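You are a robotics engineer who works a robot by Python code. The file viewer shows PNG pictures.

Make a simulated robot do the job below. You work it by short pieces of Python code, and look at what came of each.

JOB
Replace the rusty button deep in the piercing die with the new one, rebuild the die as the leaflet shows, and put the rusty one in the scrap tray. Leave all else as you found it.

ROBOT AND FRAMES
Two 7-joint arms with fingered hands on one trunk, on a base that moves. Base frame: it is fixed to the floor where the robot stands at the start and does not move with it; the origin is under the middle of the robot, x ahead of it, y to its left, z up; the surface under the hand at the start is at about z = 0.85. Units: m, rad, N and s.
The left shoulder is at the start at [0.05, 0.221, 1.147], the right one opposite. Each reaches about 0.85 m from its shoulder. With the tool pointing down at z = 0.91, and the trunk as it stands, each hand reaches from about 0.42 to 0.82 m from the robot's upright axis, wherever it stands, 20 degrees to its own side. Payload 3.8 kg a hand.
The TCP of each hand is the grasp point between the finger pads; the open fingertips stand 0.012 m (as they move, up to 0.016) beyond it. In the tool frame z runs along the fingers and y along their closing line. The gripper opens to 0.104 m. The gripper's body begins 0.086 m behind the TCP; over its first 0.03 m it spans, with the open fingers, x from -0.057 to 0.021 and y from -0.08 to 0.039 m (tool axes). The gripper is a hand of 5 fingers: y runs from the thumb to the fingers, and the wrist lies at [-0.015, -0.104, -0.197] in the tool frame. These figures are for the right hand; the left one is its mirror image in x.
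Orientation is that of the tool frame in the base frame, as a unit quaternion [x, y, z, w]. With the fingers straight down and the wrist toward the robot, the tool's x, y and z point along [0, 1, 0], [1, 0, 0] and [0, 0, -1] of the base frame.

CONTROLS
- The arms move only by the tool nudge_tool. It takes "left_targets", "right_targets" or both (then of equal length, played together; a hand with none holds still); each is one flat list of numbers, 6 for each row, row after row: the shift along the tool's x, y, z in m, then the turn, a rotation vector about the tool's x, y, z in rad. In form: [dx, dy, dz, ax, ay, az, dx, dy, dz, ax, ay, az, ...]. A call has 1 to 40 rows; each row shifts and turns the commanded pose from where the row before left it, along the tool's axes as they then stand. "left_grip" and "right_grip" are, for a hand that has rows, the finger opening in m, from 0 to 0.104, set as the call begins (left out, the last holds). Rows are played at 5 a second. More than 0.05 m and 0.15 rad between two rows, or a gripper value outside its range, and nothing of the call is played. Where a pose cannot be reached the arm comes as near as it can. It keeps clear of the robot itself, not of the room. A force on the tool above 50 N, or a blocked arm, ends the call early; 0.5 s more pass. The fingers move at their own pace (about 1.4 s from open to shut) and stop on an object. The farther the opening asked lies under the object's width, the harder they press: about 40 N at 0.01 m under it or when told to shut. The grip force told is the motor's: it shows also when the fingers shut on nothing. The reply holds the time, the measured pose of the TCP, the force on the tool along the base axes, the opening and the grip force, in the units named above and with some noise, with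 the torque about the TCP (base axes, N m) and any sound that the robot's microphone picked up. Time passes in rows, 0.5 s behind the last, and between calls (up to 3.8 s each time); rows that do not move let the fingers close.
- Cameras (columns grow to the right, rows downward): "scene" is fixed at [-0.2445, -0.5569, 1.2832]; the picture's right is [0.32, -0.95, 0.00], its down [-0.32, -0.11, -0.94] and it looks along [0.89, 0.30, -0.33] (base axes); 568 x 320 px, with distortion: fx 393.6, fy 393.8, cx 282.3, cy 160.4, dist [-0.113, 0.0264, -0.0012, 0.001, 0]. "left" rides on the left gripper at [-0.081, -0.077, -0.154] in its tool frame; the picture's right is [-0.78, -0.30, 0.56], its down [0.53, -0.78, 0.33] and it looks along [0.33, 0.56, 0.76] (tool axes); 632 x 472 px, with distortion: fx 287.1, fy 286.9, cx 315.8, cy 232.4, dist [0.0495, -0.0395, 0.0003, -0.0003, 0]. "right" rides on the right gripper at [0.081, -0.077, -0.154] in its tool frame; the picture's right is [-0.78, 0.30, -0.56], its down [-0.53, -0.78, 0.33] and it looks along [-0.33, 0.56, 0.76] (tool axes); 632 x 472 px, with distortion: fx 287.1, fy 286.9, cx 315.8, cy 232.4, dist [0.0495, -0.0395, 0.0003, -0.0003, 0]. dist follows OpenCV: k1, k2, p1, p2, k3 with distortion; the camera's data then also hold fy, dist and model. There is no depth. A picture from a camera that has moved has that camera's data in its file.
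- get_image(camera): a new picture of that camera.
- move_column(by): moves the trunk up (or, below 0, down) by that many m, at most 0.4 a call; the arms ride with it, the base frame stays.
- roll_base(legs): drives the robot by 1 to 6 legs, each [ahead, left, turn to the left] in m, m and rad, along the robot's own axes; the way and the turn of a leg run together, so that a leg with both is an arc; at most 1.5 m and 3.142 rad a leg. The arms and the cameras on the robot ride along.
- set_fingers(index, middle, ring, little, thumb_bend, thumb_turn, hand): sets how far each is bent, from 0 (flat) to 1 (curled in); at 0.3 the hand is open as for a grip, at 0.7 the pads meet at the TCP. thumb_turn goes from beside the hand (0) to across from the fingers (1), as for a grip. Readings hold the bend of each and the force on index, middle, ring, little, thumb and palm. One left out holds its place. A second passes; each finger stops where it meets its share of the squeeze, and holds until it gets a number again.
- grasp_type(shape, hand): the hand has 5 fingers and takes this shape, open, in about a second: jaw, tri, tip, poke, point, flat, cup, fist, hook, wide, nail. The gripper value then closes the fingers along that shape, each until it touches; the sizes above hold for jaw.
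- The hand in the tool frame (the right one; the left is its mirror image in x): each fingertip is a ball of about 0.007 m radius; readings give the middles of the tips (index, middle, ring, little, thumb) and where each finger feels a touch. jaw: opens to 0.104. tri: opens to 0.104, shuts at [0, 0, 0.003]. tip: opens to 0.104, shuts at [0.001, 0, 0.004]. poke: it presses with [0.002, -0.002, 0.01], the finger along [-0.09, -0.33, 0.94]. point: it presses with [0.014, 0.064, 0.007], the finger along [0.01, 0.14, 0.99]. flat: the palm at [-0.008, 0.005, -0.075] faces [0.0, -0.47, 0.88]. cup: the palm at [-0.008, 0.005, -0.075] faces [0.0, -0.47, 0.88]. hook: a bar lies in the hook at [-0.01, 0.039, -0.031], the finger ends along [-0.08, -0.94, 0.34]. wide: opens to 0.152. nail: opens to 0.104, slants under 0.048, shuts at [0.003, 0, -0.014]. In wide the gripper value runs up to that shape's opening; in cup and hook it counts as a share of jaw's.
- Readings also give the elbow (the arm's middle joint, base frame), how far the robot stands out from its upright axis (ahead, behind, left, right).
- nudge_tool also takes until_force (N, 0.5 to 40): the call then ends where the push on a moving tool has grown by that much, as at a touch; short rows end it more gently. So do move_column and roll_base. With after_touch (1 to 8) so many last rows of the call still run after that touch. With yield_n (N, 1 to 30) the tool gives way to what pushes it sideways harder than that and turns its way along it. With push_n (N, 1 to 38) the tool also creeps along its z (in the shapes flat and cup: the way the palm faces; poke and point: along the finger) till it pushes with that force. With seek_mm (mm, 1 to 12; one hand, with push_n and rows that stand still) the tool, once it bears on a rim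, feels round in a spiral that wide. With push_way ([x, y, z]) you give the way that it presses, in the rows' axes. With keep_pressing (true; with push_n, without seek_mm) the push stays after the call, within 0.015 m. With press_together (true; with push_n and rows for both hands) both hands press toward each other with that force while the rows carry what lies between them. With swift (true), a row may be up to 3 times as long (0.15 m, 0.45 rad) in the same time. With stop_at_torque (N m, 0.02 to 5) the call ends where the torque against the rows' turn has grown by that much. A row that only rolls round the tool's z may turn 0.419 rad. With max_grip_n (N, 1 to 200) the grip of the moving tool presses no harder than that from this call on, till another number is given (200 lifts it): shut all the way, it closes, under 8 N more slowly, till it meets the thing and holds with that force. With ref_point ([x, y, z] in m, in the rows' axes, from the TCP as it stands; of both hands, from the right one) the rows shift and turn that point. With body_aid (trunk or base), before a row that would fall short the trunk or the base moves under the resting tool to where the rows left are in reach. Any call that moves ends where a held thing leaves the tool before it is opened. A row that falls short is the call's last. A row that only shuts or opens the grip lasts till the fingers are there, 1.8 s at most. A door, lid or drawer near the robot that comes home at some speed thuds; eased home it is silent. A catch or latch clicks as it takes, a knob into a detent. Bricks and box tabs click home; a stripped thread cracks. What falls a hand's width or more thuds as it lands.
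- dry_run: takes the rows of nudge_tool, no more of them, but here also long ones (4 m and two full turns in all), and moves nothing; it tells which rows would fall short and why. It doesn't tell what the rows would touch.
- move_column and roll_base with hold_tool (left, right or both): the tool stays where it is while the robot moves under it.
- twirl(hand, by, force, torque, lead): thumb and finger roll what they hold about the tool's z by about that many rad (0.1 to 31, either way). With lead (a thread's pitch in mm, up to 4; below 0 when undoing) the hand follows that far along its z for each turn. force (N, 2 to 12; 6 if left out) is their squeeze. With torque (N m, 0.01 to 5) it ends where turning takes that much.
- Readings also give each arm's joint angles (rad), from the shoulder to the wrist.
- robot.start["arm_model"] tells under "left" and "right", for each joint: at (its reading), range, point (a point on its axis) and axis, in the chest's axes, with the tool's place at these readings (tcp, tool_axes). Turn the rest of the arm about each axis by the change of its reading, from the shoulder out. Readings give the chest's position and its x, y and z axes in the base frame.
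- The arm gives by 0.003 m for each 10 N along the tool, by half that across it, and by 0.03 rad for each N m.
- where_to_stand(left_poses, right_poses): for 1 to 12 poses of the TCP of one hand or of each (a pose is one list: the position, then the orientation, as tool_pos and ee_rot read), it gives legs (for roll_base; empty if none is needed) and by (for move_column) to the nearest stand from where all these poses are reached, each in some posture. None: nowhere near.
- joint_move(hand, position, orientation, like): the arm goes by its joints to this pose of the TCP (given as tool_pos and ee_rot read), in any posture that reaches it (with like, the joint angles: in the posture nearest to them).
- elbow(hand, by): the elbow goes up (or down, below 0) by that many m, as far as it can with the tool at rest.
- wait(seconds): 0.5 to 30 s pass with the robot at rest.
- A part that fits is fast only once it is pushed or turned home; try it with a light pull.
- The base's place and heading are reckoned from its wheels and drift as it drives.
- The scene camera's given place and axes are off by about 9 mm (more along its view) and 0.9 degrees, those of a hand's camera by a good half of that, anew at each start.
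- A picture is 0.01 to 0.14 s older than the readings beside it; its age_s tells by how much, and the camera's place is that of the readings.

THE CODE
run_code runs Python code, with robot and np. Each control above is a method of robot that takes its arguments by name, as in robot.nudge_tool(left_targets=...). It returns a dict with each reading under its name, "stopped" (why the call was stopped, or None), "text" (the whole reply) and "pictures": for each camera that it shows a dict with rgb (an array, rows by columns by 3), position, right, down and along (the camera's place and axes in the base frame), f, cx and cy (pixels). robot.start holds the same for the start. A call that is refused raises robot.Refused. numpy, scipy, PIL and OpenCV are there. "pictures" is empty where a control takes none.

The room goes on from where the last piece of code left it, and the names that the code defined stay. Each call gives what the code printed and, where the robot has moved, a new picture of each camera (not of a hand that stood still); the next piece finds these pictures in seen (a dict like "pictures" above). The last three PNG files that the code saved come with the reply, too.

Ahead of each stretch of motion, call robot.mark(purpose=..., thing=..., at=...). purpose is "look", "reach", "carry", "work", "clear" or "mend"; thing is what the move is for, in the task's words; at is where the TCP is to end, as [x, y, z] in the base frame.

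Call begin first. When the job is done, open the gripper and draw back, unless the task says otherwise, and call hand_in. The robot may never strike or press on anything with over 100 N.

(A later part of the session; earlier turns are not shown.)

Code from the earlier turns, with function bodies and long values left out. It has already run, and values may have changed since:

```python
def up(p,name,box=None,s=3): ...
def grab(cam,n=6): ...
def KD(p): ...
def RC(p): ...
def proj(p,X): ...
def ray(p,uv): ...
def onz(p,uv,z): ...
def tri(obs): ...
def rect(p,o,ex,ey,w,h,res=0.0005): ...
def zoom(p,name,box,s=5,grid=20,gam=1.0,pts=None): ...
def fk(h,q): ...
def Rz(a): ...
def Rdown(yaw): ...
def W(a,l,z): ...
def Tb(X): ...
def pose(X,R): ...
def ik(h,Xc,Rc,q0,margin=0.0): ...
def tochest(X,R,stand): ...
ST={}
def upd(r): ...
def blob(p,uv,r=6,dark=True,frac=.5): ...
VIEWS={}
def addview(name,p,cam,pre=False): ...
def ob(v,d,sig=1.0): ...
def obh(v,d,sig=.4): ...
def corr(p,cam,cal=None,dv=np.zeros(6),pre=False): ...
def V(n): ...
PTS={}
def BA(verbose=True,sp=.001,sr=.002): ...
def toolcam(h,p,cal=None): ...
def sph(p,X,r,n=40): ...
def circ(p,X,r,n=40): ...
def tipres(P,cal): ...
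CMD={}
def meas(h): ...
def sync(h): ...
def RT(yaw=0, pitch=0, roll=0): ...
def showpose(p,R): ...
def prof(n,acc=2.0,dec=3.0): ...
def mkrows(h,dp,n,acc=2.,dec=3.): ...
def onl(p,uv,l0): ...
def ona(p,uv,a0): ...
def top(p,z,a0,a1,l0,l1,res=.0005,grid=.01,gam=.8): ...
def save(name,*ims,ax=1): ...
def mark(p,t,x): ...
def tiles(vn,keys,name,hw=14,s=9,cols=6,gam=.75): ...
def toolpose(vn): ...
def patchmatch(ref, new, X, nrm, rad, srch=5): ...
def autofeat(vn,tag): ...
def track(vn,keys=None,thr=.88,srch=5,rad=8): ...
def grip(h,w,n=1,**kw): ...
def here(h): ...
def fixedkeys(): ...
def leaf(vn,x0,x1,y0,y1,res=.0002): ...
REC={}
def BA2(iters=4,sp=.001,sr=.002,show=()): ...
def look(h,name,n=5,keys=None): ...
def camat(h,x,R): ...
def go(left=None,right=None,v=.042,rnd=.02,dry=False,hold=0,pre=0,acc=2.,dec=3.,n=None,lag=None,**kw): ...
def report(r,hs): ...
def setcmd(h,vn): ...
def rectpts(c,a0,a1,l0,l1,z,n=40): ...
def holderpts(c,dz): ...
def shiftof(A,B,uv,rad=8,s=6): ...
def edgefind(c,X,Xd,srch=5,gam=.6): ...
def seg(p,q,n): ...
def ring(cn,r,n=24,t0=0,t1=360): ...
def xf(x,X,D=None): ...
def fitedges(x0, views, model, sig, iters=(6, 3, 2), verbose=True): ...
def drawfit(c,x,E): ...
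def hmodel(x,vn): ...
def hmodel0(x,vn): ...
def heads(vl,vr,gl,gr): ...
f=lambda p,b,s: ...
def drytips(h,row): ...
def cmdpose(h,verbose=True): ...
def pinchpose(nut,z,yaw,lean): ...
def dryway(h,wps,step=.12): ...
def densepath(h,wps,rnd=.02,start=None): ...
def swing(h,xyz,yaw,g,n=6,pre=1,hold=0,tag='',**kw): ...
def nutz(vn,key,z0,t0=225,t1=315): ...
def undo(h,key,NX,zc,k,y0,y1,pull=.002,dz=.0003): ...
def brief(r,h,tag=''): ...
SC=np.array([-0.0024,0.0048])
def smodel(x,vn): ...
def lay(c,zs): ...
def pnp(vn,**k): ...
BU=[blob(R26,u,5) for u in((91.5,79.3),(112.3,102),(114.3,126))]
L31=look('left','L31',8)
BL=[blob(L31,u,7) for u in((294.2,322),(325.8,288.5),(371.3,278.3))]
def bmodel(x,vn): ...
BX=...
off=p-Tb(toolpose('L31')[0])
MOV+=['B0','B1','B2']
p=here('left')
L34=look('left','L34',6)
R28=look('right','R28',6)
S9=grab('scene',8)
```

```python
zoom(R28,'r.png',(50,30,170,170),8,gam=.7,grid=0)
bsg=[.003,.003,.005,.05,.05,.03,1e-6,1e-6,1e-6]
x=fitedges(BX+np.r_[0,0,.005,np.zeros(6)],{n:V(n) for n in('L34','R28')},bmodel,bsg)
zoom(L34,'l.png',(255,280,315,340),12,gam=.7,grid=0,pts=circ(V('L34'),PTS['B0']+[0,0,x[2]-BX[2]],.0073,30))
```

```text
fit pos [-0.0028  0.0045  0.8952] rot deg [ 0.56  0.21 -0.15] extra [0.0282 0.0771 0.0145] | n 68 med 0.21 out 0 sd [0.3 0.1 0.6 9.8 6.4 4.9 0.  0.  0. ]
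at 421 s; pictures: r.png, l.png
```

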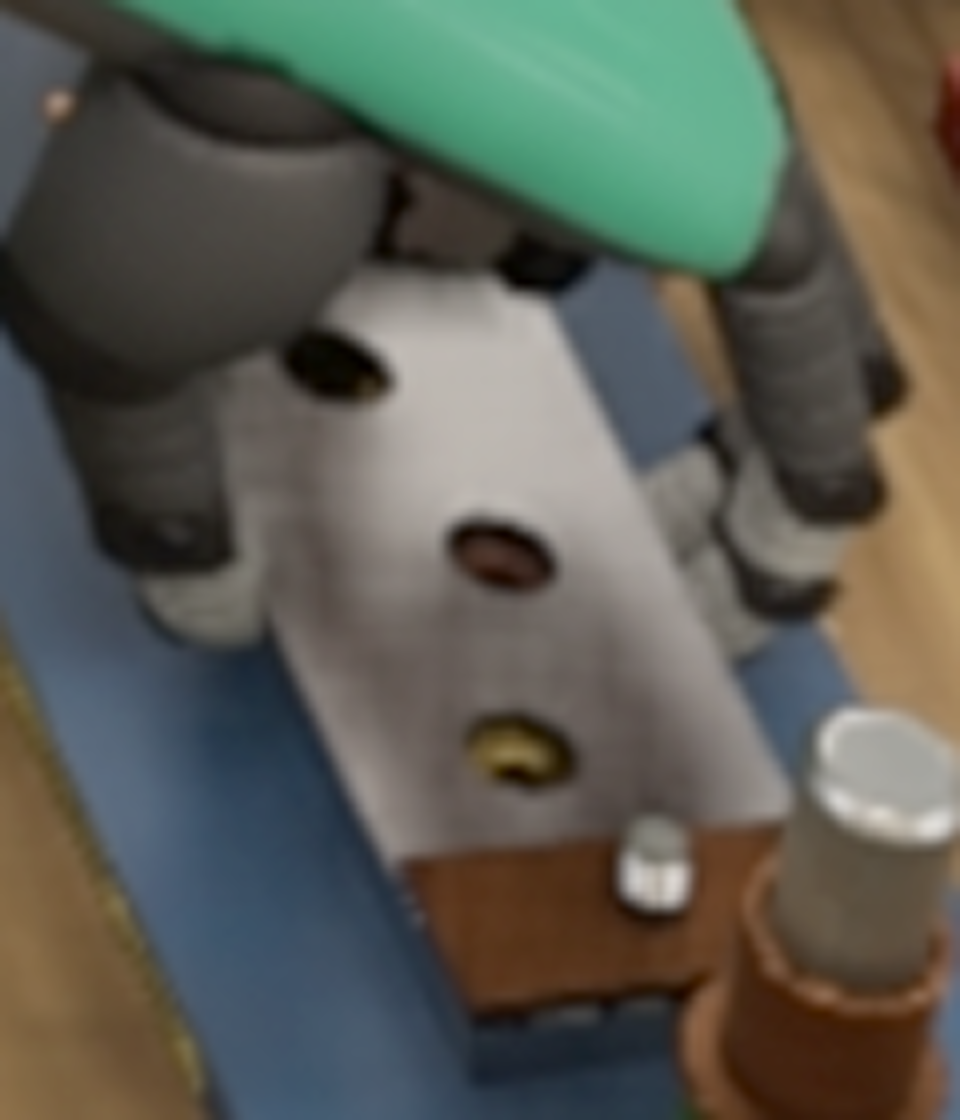

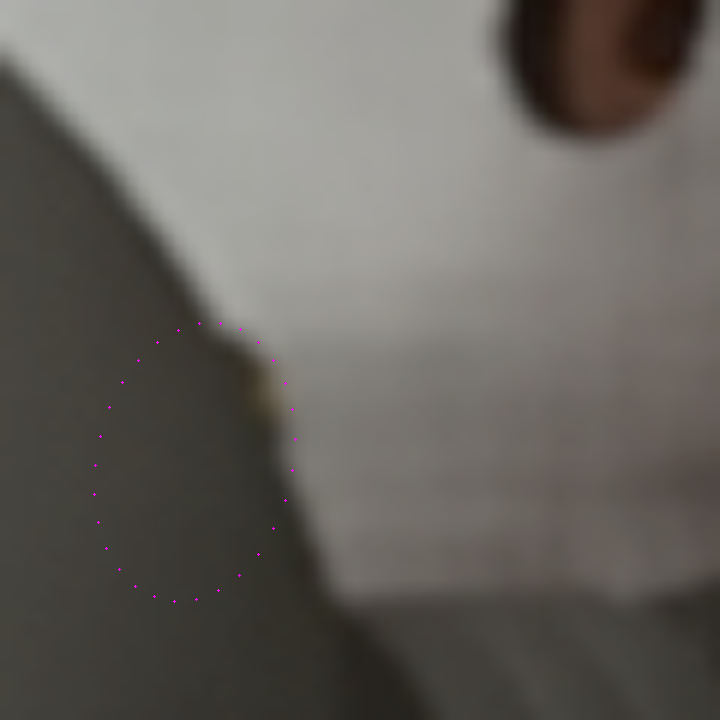

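```python
p=here('left')
r=go(left=[(p+[-.0003,0,.016],None)],v=.002,acc=1,dec=1,until_force=7,hold=2)
L35=look('left','L35',4); R29=look('right','R29',4)
x=fitedges(BX+np.r_[0,0,.022,np.zeros(6)],{n:V(n) for n in('L35','R29')},bmodel,bsg); REC['block_mid']=dict(vis=toolpose('L35'),cmd=CMD['left'],x=x)
if not r['stopped']:
    p=here('left')
    r=go(left=[(p+[0,0,.03],None)],v=.004,acc=1,dec=1,until_force=7,hold=2)
L36=look('left','L36',6); R30=look('right','R30',6); S10=grab('scene',8)
x=fitedges(BX+np.r_[0,0,Tb(toolpose('L36')[0])[2]-.8885,np.zeros(6)],{n:V(n) for n in('L36','R30')},bmodel,bsg); REC['block_up']=dict(vis=toolpose('L36'),cmd=CMD['left'],x=x)
zoom(S10,'s.png',(195,175,285,255),12,gam=.7,grid=0)
zoom(R30,'r.png',(40,0,180,180),6,gam=.7,grid=0)
```

```text
t 423.5 stopped: None
   left_mean force : [ -3.06  -0.09 -12.07]
   left_touch : [[-0.0093, 0.0268, 0.0045], [0.0094, 0.0268, 0.0043], None, None, [-0.0002, -0.0287, 0.0024]]
  left [-0.0024  0.005   0.9117] roll 0.1 pitch -0.1 yaw 0.1 | meas-cmd mm [ 1.  -0.9 -1.8] elbow [-0.2   0.33  1.17]
     F [ -2.9   0.8 -12.3] T [ 0.04  0.06 -0.05] w 0.0397 g 35.3 ff [16.1, 17.2, 0.0, 0.1, 36.3, 0.0]
L35 n 14 rms 0.17 dv [ 0.  -0.  -0.4  1.4 -0.8  0.4] tool [-0.0024  0.0045  0.9129] roll 0.1 pitch -0.0 yaw 0.2
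R29 n 37 rms 0.20 dv [ 0.6 -2.  -0.6 -1.  -0.4 -0.1] tool [ 0.0022 -0.2892  1.0878] roll -0.1 pitch -0.0 yaw 35.0
fit pos [-0.0023  0.0042  0.9128] rot deg [ 1.48 -0.12 -0.27] extra [0.0282 0.0771 0.0145] | n 60 med 0.14 out 1 sd [ 0.3  0.1  0.6 10.   8.3  4.9  0.   0.   0. ]
t 426.5 stopped: None
   left_mean force : [ -0.04  -0.02 -11.07]
   left_touch : [[-0.0092, 0.0274, 0.0042], [0.0087, 0.0283, 0.004], None, None, [0.0001, -0.0289, 0.003]]
  left [-0.0037  0.0062  0.9424] roll 0.1 pitch -0.1 yaw 0.1 | meas-cmd mm [-0.3  0.3 -1.1] elbow [-0.19  0.34  1.18]
     F [ -0.3  -0.7 -11.5] T [ 0.02 -0.02  0.  ] w 0.0394 g 36.0 ff [16.6, 18.0, 0.1, 0.0, 34.8, 0.0]
L36 n 18 rms 0.23 dv [-0.9 -0.8 -0.5  0.4 -0.2  0.5] tool [-0.0022  0.0051  0.9434] roll 0.1 pitch -0.0 yaw 0.2
R30 n 38 rms 0.23 dv [ 0.7 -2.  -0.7 -0.8 -0.5 -0.1] tool [ 0.0026 -0.2893  1.0876] roll -0.1 pitch -0.0 yaw 35.0
fit pos [-0.002   0.0048  0.9434] rot deg [ 1.94  0.42 -0.49] extra [0.0282 0.0771 0.0145] | n 69 med 0.2 out 0 sd [0.3 0.1 0.6 9.4 6.4 4.6 0.  0.  0. ]
at 427 s; pictures: scene, left, s.png, r.png
```

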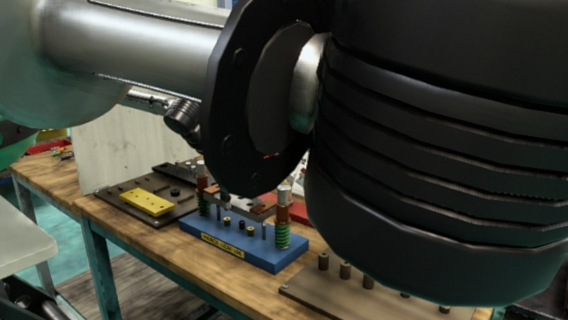

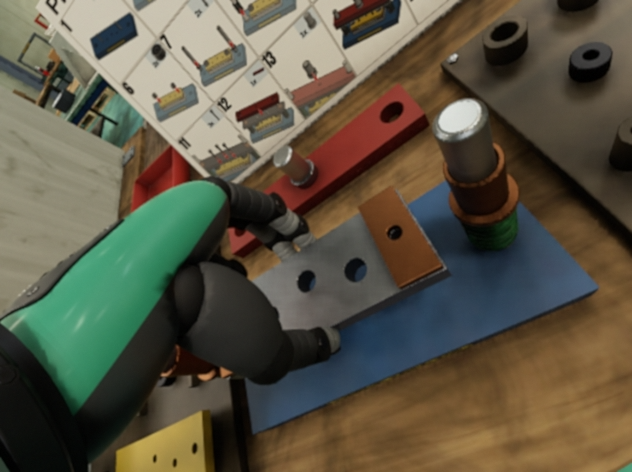

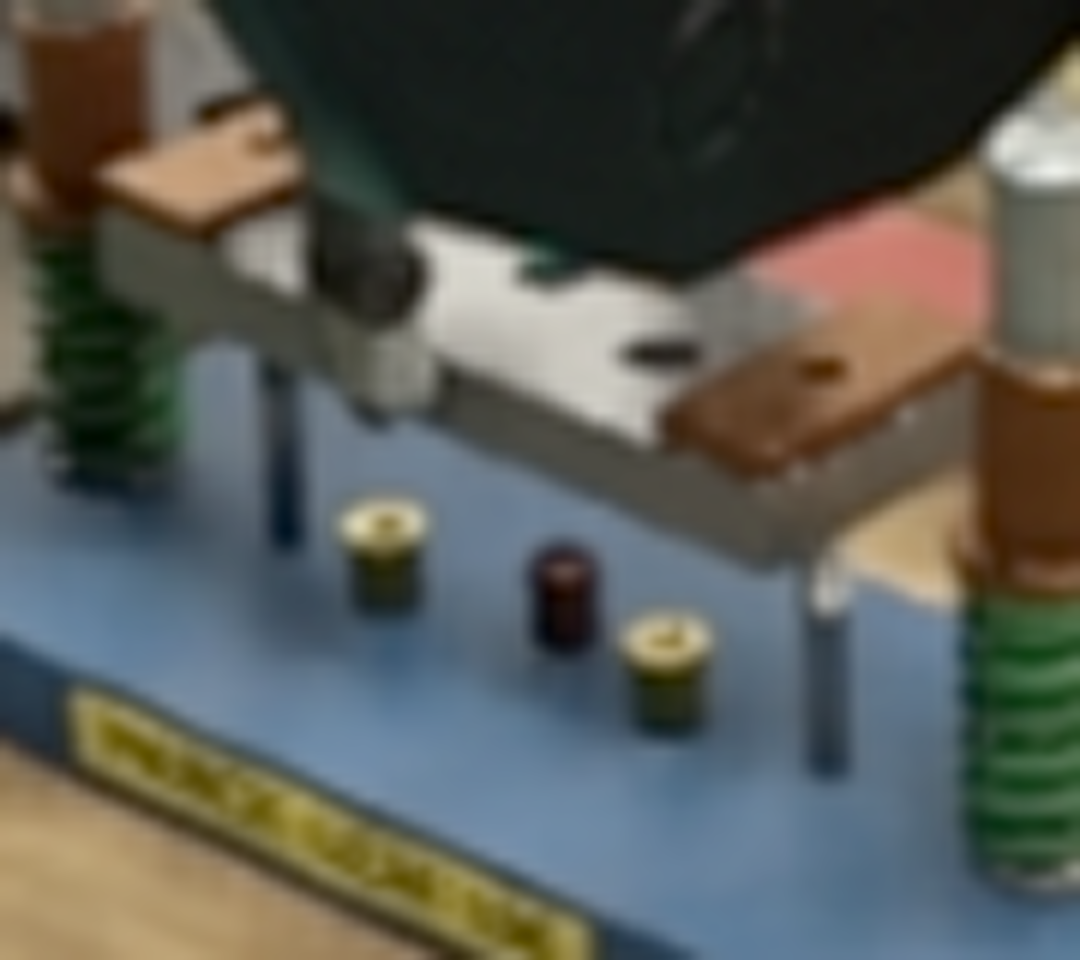

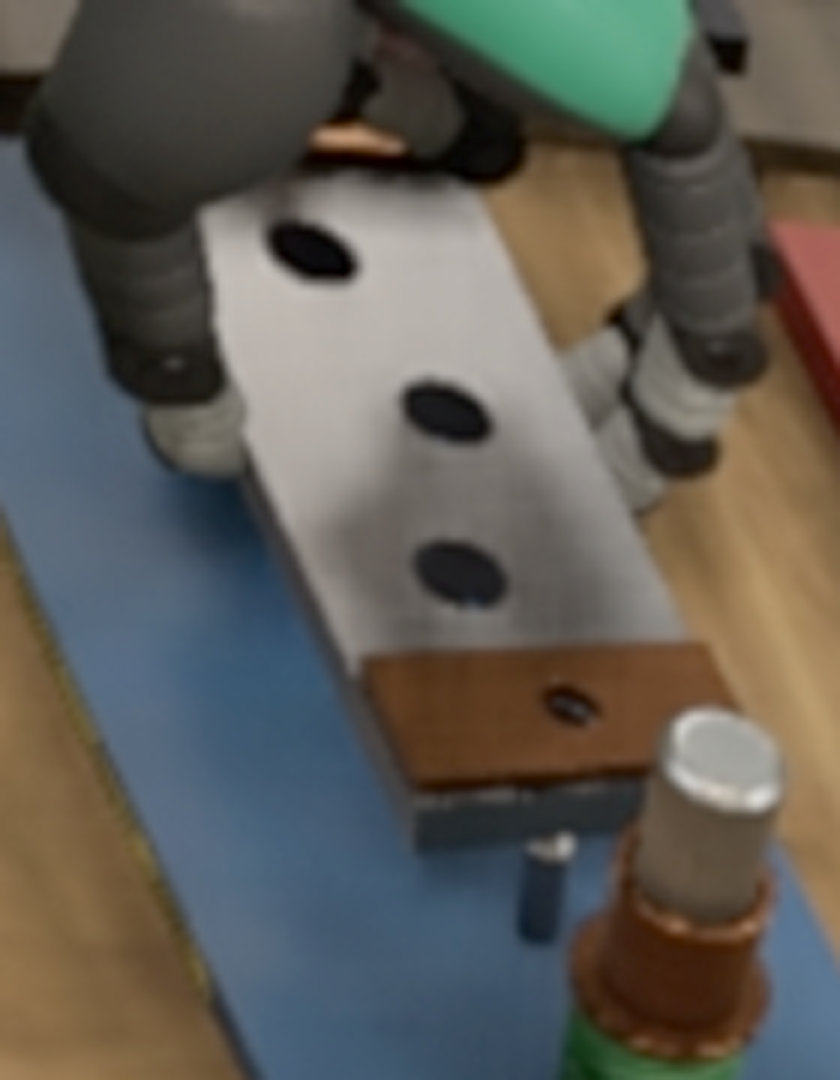

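```python
CMD['right']=cmdpose('right'); print(showpose(*CMD['left'])); cmdpose('left')
B1=Tb(PTS['B1']); RP=np.array([0.160,0.084])
p=here('left')
mark('reach','rusty button',(B1[0],B1[1],.925))
kw=dict(left=[((p[0],p[1],1.045),None),((0.0,0.30,1.07),RT(-30))],right=[((0.0,-0.03,1.05),RT(5)),((B1[0],B1[1]-.0015,1.0),RT(0)),((B1[0],B1[1]-.0015,.925),RT(0))],v=.032,rnd=.03,acc=3,lag={'right':6})
go(dry=True,**kw)
print(dryway('right',[((0.05,-.05,1.03),RT(20)),((*RP,.95),RT(20)),((*RP,.884),RT(20))]))
```

```text
right cmd [ 0.0005 -0.2903  1.087 ] roll -0.2 pitch 0.0 yaw 35.1 | meas [ 0.0019 -0.2899  1.0871] roll -0.1 pitch 0.1 yaw 35.1 [1. 1. 1.]
[-0.0034  0.0059  0.9435] roll -0.0 pitch -0.0 yaw -0.0
left cmd [-0.0029  0.0055  0.943 ] roll -0.0 pitch -0.0 yaw -0.0 | meas [-0.0037  0.0062  0.9424] roll 0.1 pitch -0.1 yaw 0.1 [0.9998 1.0003 1.    ]
{'left': 16, 'right': 16} every row is in reach
left fingertips at the last pose, as now bent (base frame): [[0.515, 0.02, 1.066], [0.528, 0.032, 1.066], [0.516, 0.07, 1.136], [0.525, 0.078, 1.141], [0.478, 0.074, 1.067]]
right fingertips at the last pose, as now bent (base frame): [[0.438, -0.233, 0.921], [0.432, -0.25, 0.921], [0.397, -0.255, 0.981], [0.392, -0.265, 0.987], [0.386, -0.225, 0.922]]
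(17, 'every row is in reach')
at 427 s; pictures: scene
```

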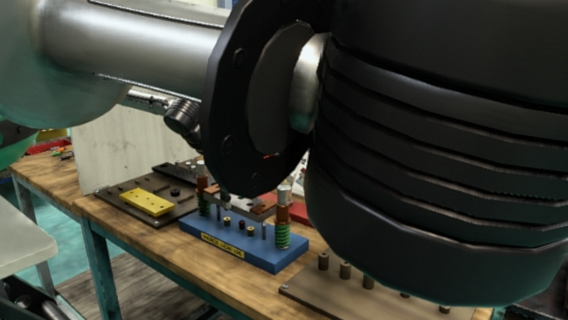

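```python
r=go(right_grip=0.026,**kw)
R31=look('right','R31',8); L37=look('left','L37',8); print(ST['right_fingertips'])
pts=lambda c:np.vstack([circ(c,PTS[k]+[0,0,dz],.007,20) for k in('B0','B1','B2') for dz in(0,)])
zoom(R31,'r.png',(190,215,360,350),8,gam=.7,grid=10,pts=pts(V('R31')))
zoom(L37,'l.png',(440,20,600,180),7,gam=.7,grid=10,pts=pts(V('L37')))
```

```text
t 432.0 stopped: None
   left_touch : [[-0.0097, 0.0275, 0.0036], [0.0083, 0.028, 0.0036], None, None, [0.0001, -0.0289, 0.0023]]
  left [-0.0003  0.3008  1.0688] roll -0.2 pitch -0.1 yaw -29.6 | meas-cmd mm [-0.3  0.8 -1.2] elbow [-0.37  0.53  1.28]
     F [ -0.5   0.5 -11.4] T [ 0.03 -0.   -0.01] w 0.0392 g 35.3 ff [17.0, 17.6, 0.0, 0.0, 34.5, 0.0]
  right [0.003  0.0039 0.9268] roll -0.1 pitch -0.1 yaw 0.2 | meas-cmd mm [0.9 0.5 1.8] elbow [-0.27 -0.29  1.1 ]
     F [ 0.2 -0.  -0.2] T [0.01 0.01 0.  ] w 0.027 g 0.1 ff [0.0, 0.0, 0.1, 0.1, 0.1, 0.0]
R31 n 28 rms 0.41 dv [-0.6  0.9  1.2  3.4  1.5  0.7] tool [0.0033 0.005  0.9261] roll 0.1 pitch 0.1 yaw 0.2
L37 n 22 rms 0.29 dv [ 0.6 -0.4 -0.7  0.2  1.3 -0.5] tool [0.0002 0.3001 1.069 ] roll -0.3 pitch -0.1 yaw -29.7
[[0.0082, 0.0204, 0.0036], [-0.0091, 0.0201, 0.0037], [-0.0254, -0.0066, -0.0548], [-0.0365, -0.0081, -0.0611], [-0.0002, -0.0211, 0.0024]]
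at 432 s; pictures: scene, right, left, r.png, l.png
```

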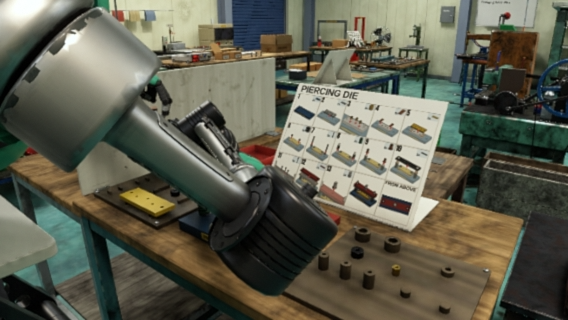

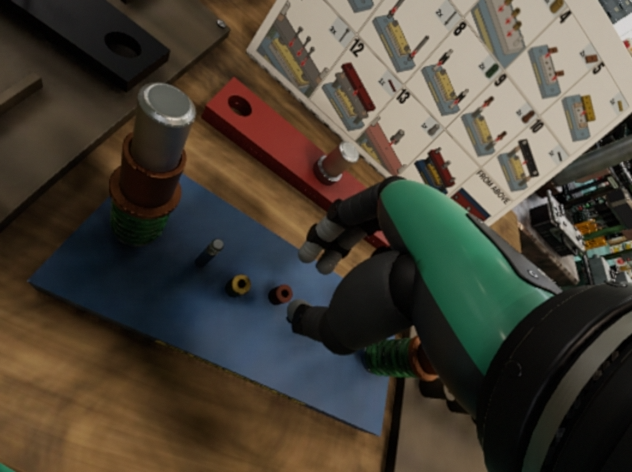

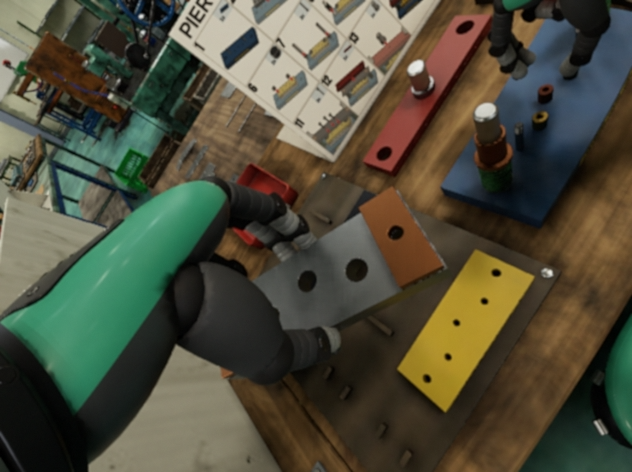

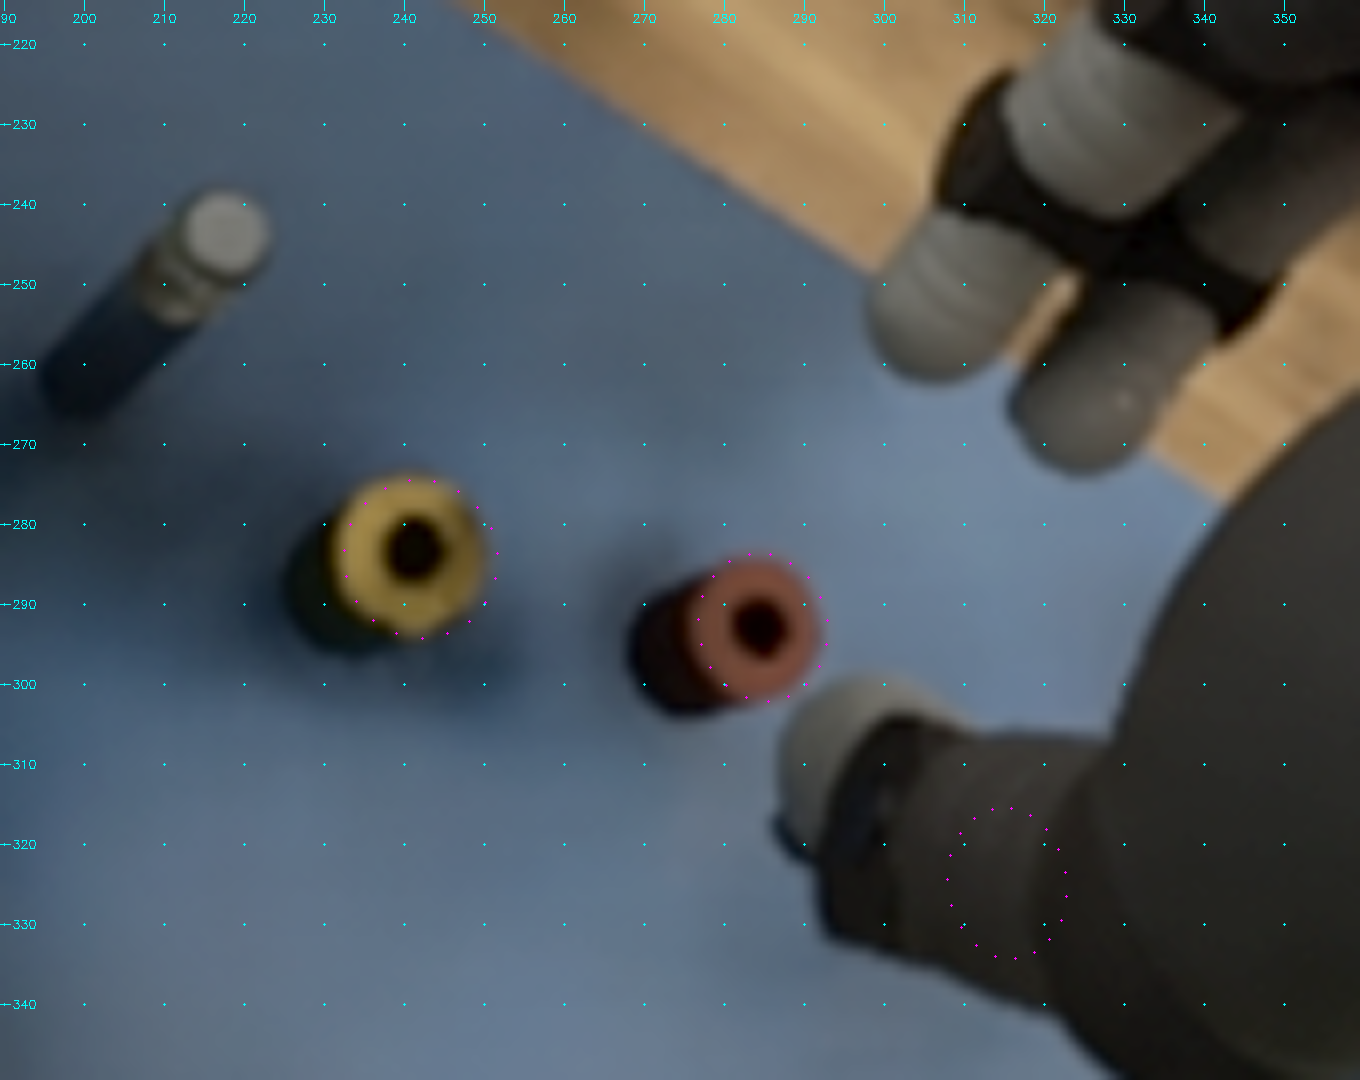

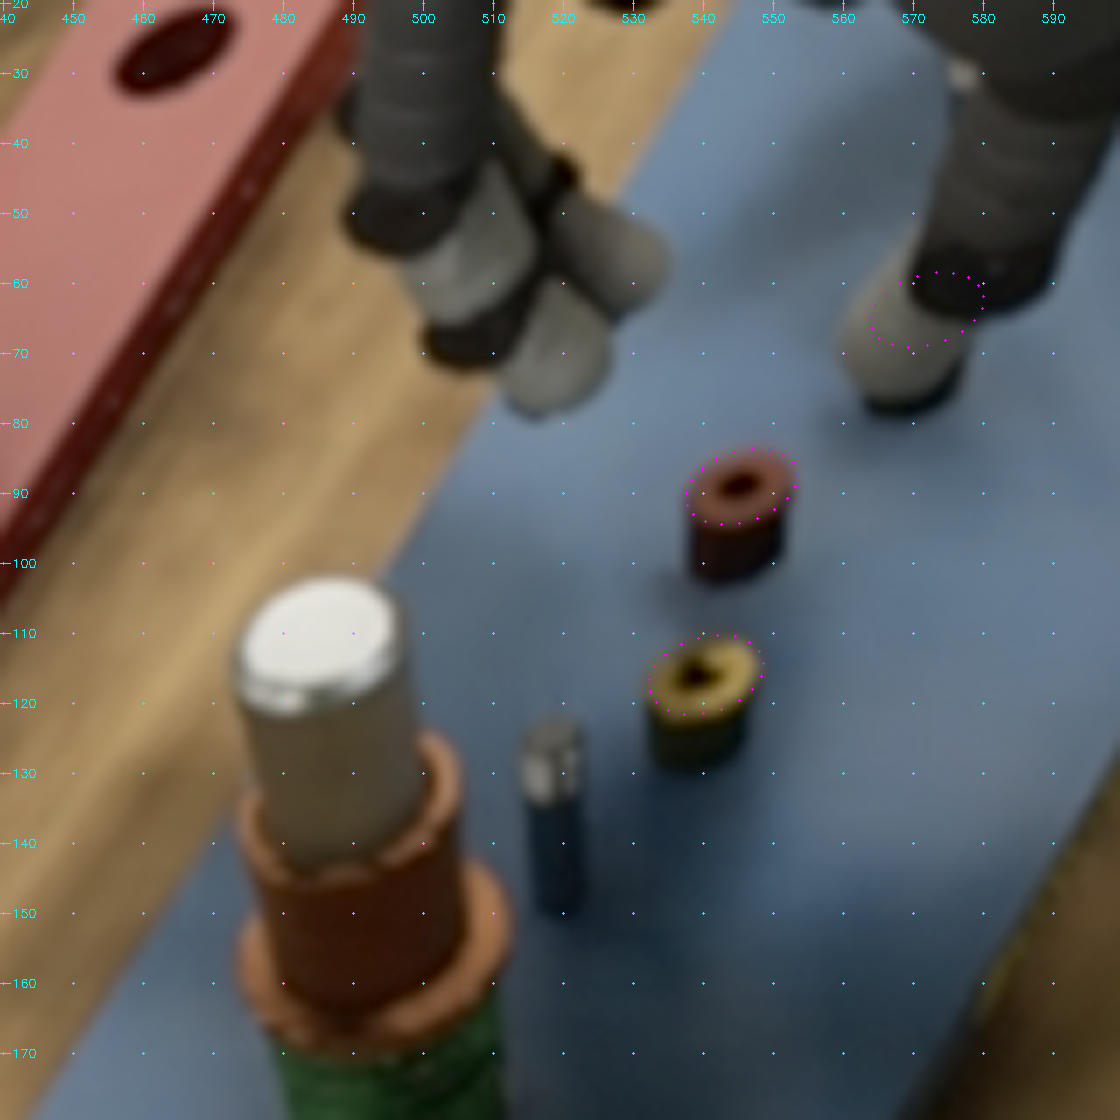

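```python
p=here('right'); off=p-Tb(toolpose('R31')[0]); print(off)
mark('reach','rusty button',(B1[0],B1[1],.8895))
r=go(right=[(np.array([B1[0]+.0003,B1[1]+.0003,.8895])+off*np.array([.7,1,.5]),RT(0))],v=.012,hold=1)
R32=look('right','R32',4)
mark('carry','rusty button',(*RP,.887))
r=grip('right',0.0,n=2,max_grip_n=9)
R33=look('right','R33',4)
zoom(R33,'r.png',(260,235,350,325),10,gam=.7,grid=0,pts=circ(V('R33'),PTS['B1'],.007,20))
```

```text
[-0.0012 -0.0016 -0.0011]
t 433.5 stopped: None
   left_touch : [[-0.0089, 0.0272, 0.0037], [0.0094, 0.0282, 0.0041], None, None, [0.0001, -0.0285, 0.0027]]
  right [0.0018 0.005  0.8907] roll -0.0 pitch -0.2 yaw 0.1 | meas-cmd mm [0.2 1.4 1.7] elbow [-0.28 -0.29  1.09]
     F [-0.2 -0.1  0.4] T [-0.    0.01 -0.03] w 0.027 g 0.1 ff [0.0, 0.0, 0.0, 0.1, 0.1, 0.0]
R32 n 17 rms 0.29 dv [-1.1 -0.8  0.7 -2.6  2.4  1.8] tool [0.0036 0.0052 0.8899] roll -0.0 pitch -0.0 yaw 0.0
t 435.2 stopped: None
   left_touch : [[-0.0096, 0.0264, 0.0042], [0.0095, 0.028, 0.0039], None, None, [0.0001, -0.0286, 0.003]]
   right_mean force : [0.11 0.07 0.09]
   right_touch : [[0.0059, 0.006, 0.0048], [-0.0045, 0.0042, 0.0039], None, None, [0.001, -0.0059, 0.0028]]
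  right [0.0017 0.0049 0.8909] roll -0.1 pitch -0.1 yaw 0.2 | meas-cmd mm [0.1 1.4 1.9] elbow [-0.28 -0.29  1.09]
     F [0.4 0.4 0. ] T [ 0.02  0.02 -0.02] w 0.0071 g 6.3 ff [3.1, 3.0, 0.1, 0.0, 4.7, 0.0]
     tips [[0.0085, 0.0104, 0.0044], [-0.0079, 0.0062, 0.0038], [-0.0244, -0.0075, -0.0595], [-0.0363, -0.0083, -0.0652], [0.0015, -0.0122, 0.0019]]
R33 n 19 rms 0.51 dv [-1.   0.2  0.3 -0.4  1.3  1.5] tool [0.0029 0.005  0.8902] roll 0.0 pitch 0.0 yaw 0.2
at 435 s; pictures: scene, right, r.png
```

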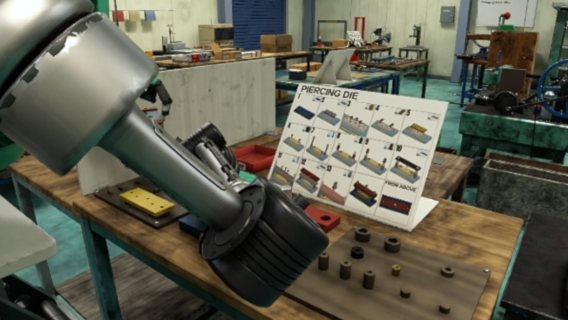

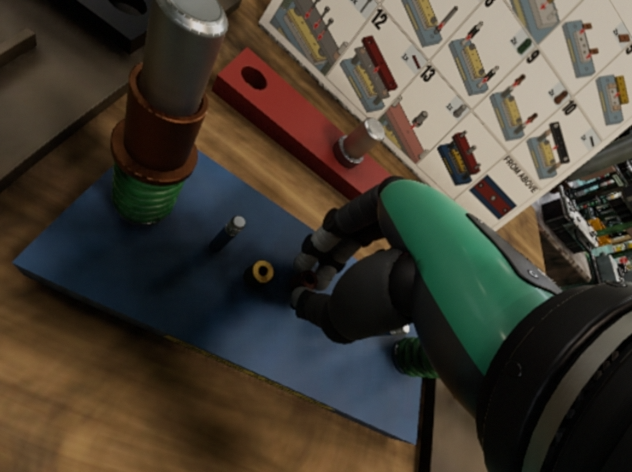

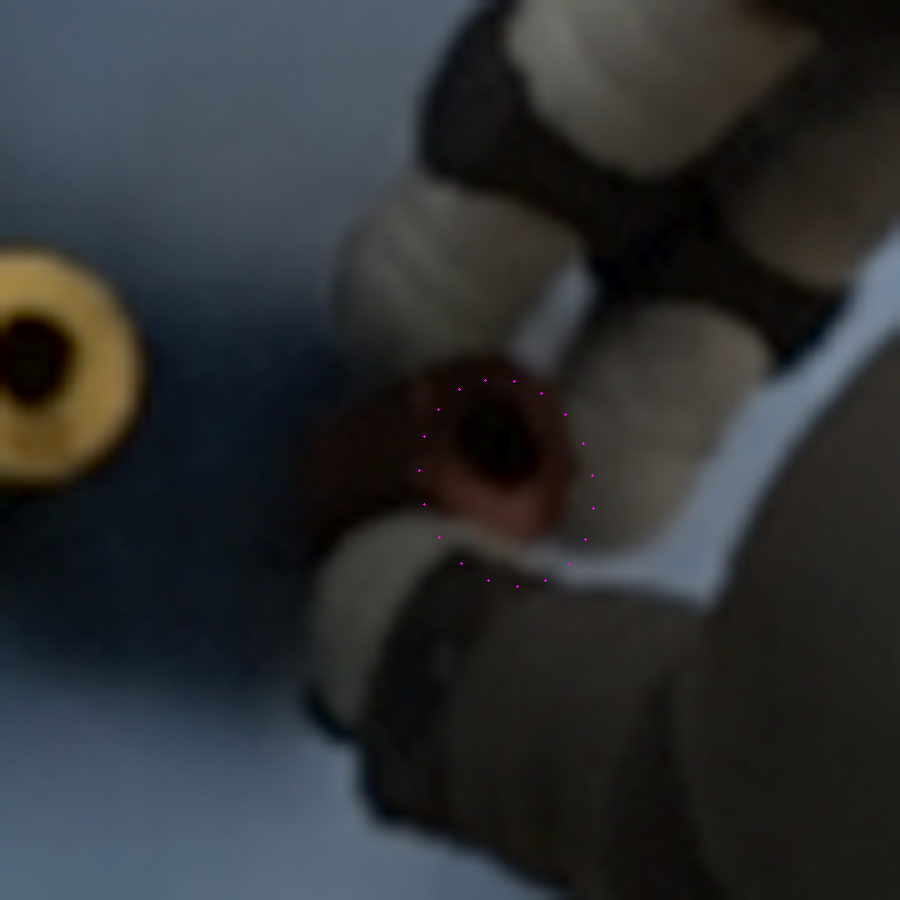

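```python
p=here('right')
r=go(right=[((p[0],p[1],.945),None),((0.11,0.06,.965),RT(15)),((*RP,.94),RT(20)),((*RP,.897),None)],v=.034,rnd=.02)
R34=look('right','R34',4); L38=look('left','L38',4)
zoom(R34,'r.png',(240,220,370,340),7,gam=.6,grid=0)
zoom(L38,'l.png',(350,0,632,200),5,gam=.7,grid=0,pts=np.vstack([circ(V('L38'),PTS[k],.007,20) for k in('B0','B2')]))
```

```text
t 438.2 stopped: None
   left_touch : [[-0.008, 0.0289, 0.0039], [0.0087, 0.0273, 0.0028], None, None, [-0.0012, -0.0291, 0.0028]]
   right_touch : [[0.007, 0.0053, 0.0037], [-0.0044, 0.0022, 0.0024], None, None, [0.0019, -0.0062, 0.0024]]
  right [0.1603 0.0831 0.8968] roll 0.0 pitch -0.2 yaw 20.0 | meas-cmd mm [ 0.3 -0.9 -0.2] elbow [-0.19 -0.16  1.15]
     F [ 0.  -0.1 -0.3] T [-0.    0.01  0.01] w 0.0057 g 8.7 ff [6.0, 4.1, 0.1, 0.0, 7.7, 0.0]
R34 n 9 rms 0.37 dv [-1.7 -1.1  0.3  0.1  1.8  2.1] tool [0.161  0.0852 0.8971] roll 0.1 pitch -0.0 yaw 19.9
L38 n 15 rms 0.19 dv [-0.2 -0.9 -0.   0.9 -0.9  0.6] tool [-0.0004  0.2992  1.0699] roll -0.2 pitch -0.2 yaw -29.6
at 438 s; pictures: scene, right, r.png, l.png
```

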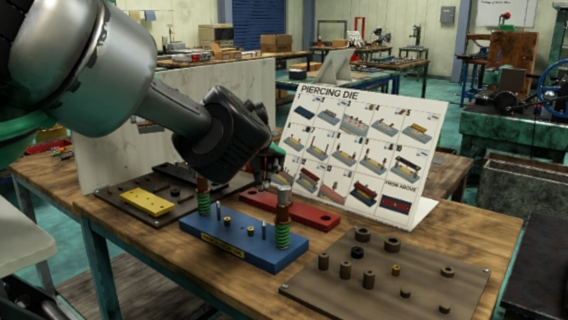

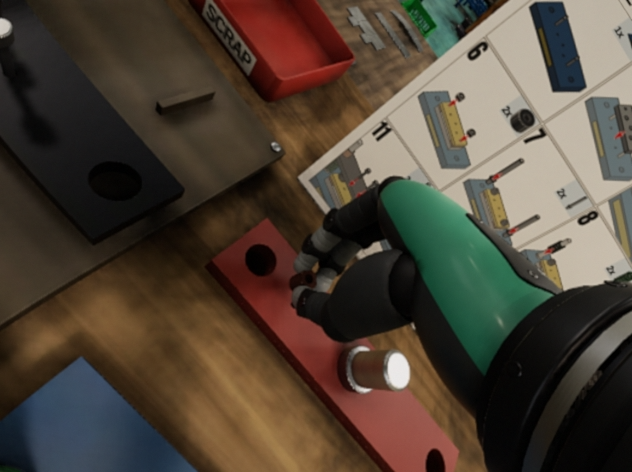

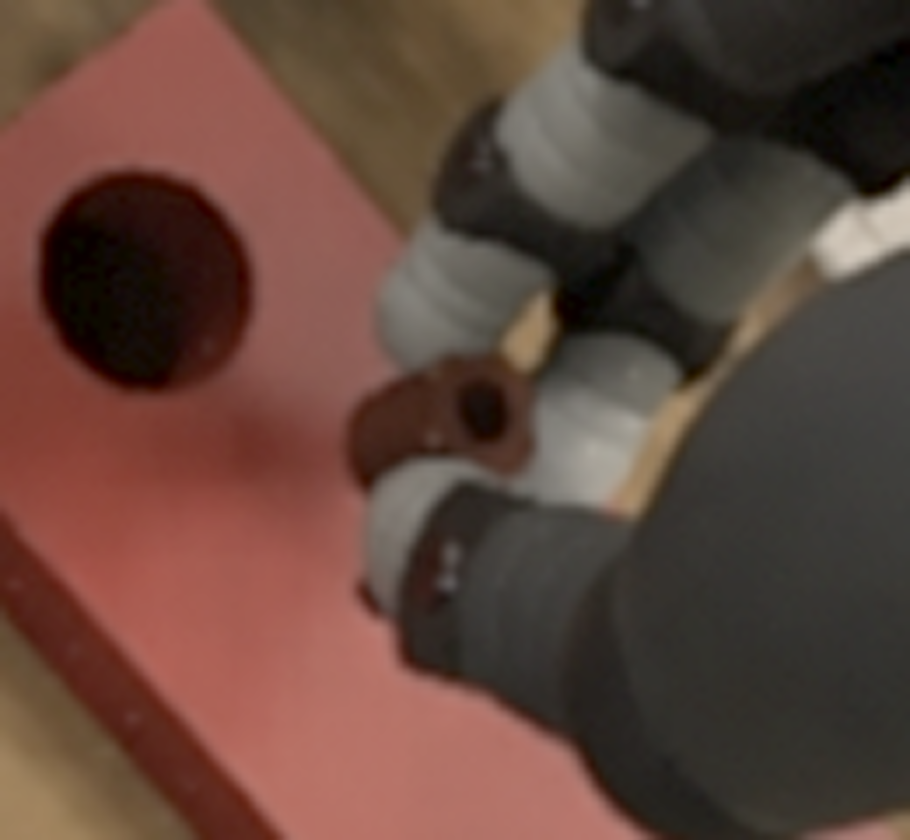

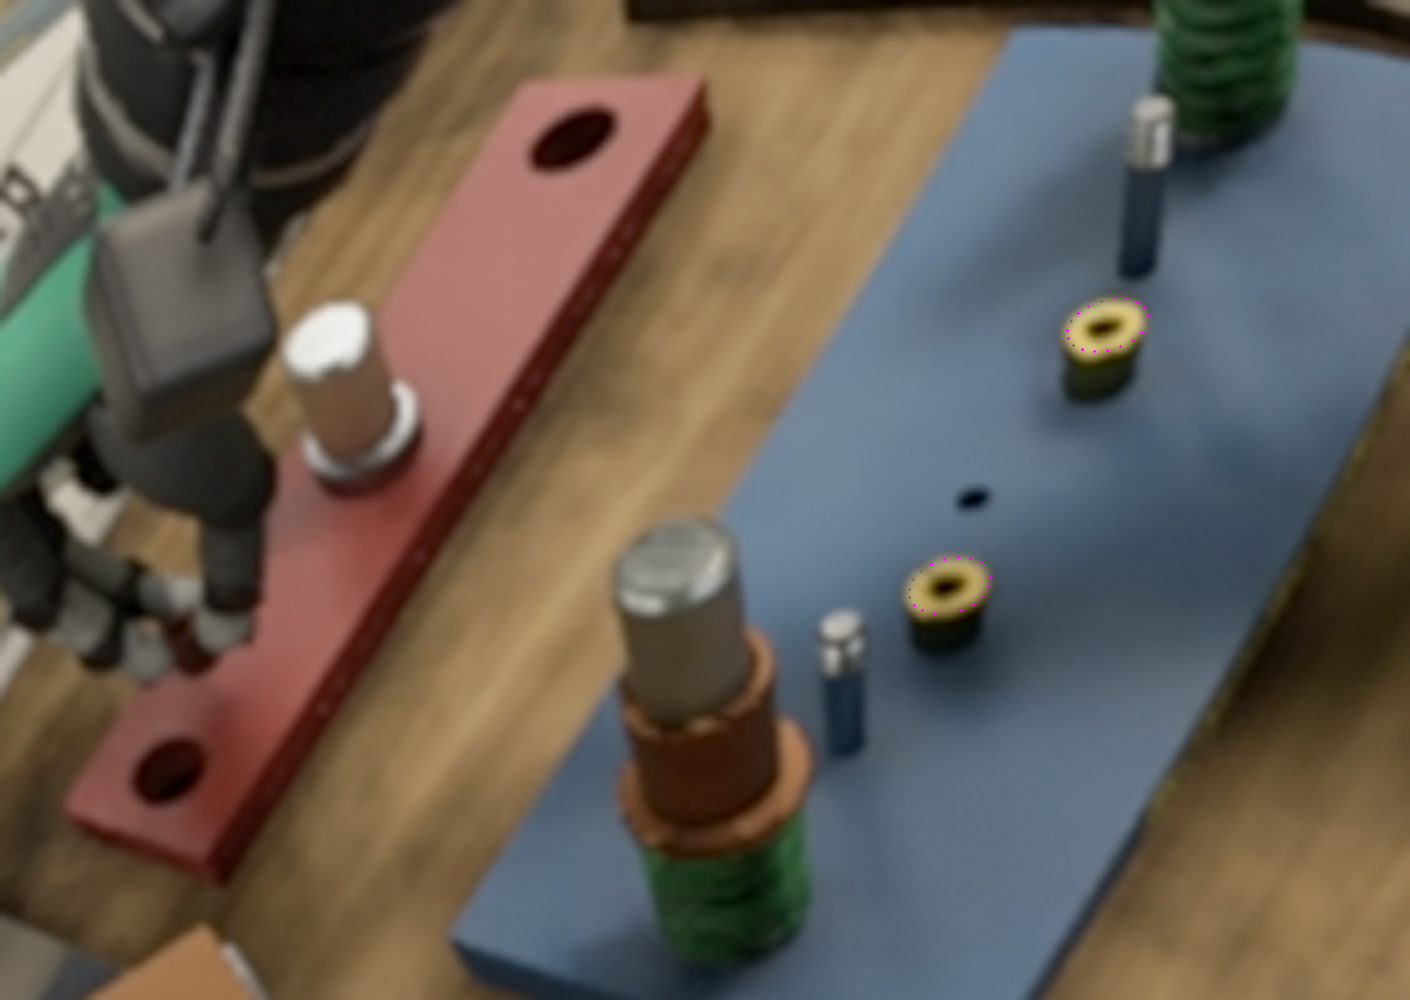

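```python
def btnfit(vn,x0,verbose=True,top=(20,250),bot=(60,200)):
    def m(x,v): return [ring((0,0,0),.007,20,*top),ring((0,0,0),.0028,14),ring((0,0,-.015),.0066,8,*bot)]
    x=fitedges(x0,{vn:V(vn)},m,[.003,.003,.0015,.3,.3,1e-6],iters=(3,2,1.5),verbose=verbose); return x,m
p=here('right')
r=go(right=[((p[0],p[1],.882),None)],v=.0025,acc=1,dec=1,until_force=3)
R35=look('right','R35',4); L39=look('left','L39',4)
zoom(R35,'r.png',(260,235,350,325),8,gam=.6,grid=0)
zoom(L39,'l.png',(350,95,430,175),9,gam=.7,grid=0)
```

```text
t 440.2 stopped: None
   left_touch : [[-0.008, 0.0275, 0.004], [0.0089, 0.0283, 0.0043], None, None, [0.0016, -0.0285, 0.0028]]
   right_touch : [[0.007, 0.0064, 0.0045], [-0.0042, 0.0021, 0.004], None, None, [0.0021, -0.0064, 0.0035]]
  right [0.1599 0.0861 0.8841] roll 0.0 pitch -0.2 yaw 20.0 | meas-cmd mm [-0.1  2.1  2.1] elbow [-0.19 -0.15  1.16]
     F [-0.  -0.6  1.9] T [ 0.02  0.01 -0.03] w 0.0057 g 8.8 ff [6.3, 4.0, 0.1, 0.1, 7.8, 0.0]
R35 n 9 rms 0.40 dv [-1.8  0.4  0.9 -2.2  3.3 -0.2] tool [0.1613 0.0863 0.8835] roll -0.0 pitch -0.0 yaw 19.8
L39 n 16 rms 0.18 dv [-0.4 -0.7 -0.   1.3 -0.6  0.5] tool [-0.0006  0.2994  1.07  ] roll -0.2 pitch -0.1 yaw -29.7
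at 440 s; pictures: scene, right, r.png, l.png
```

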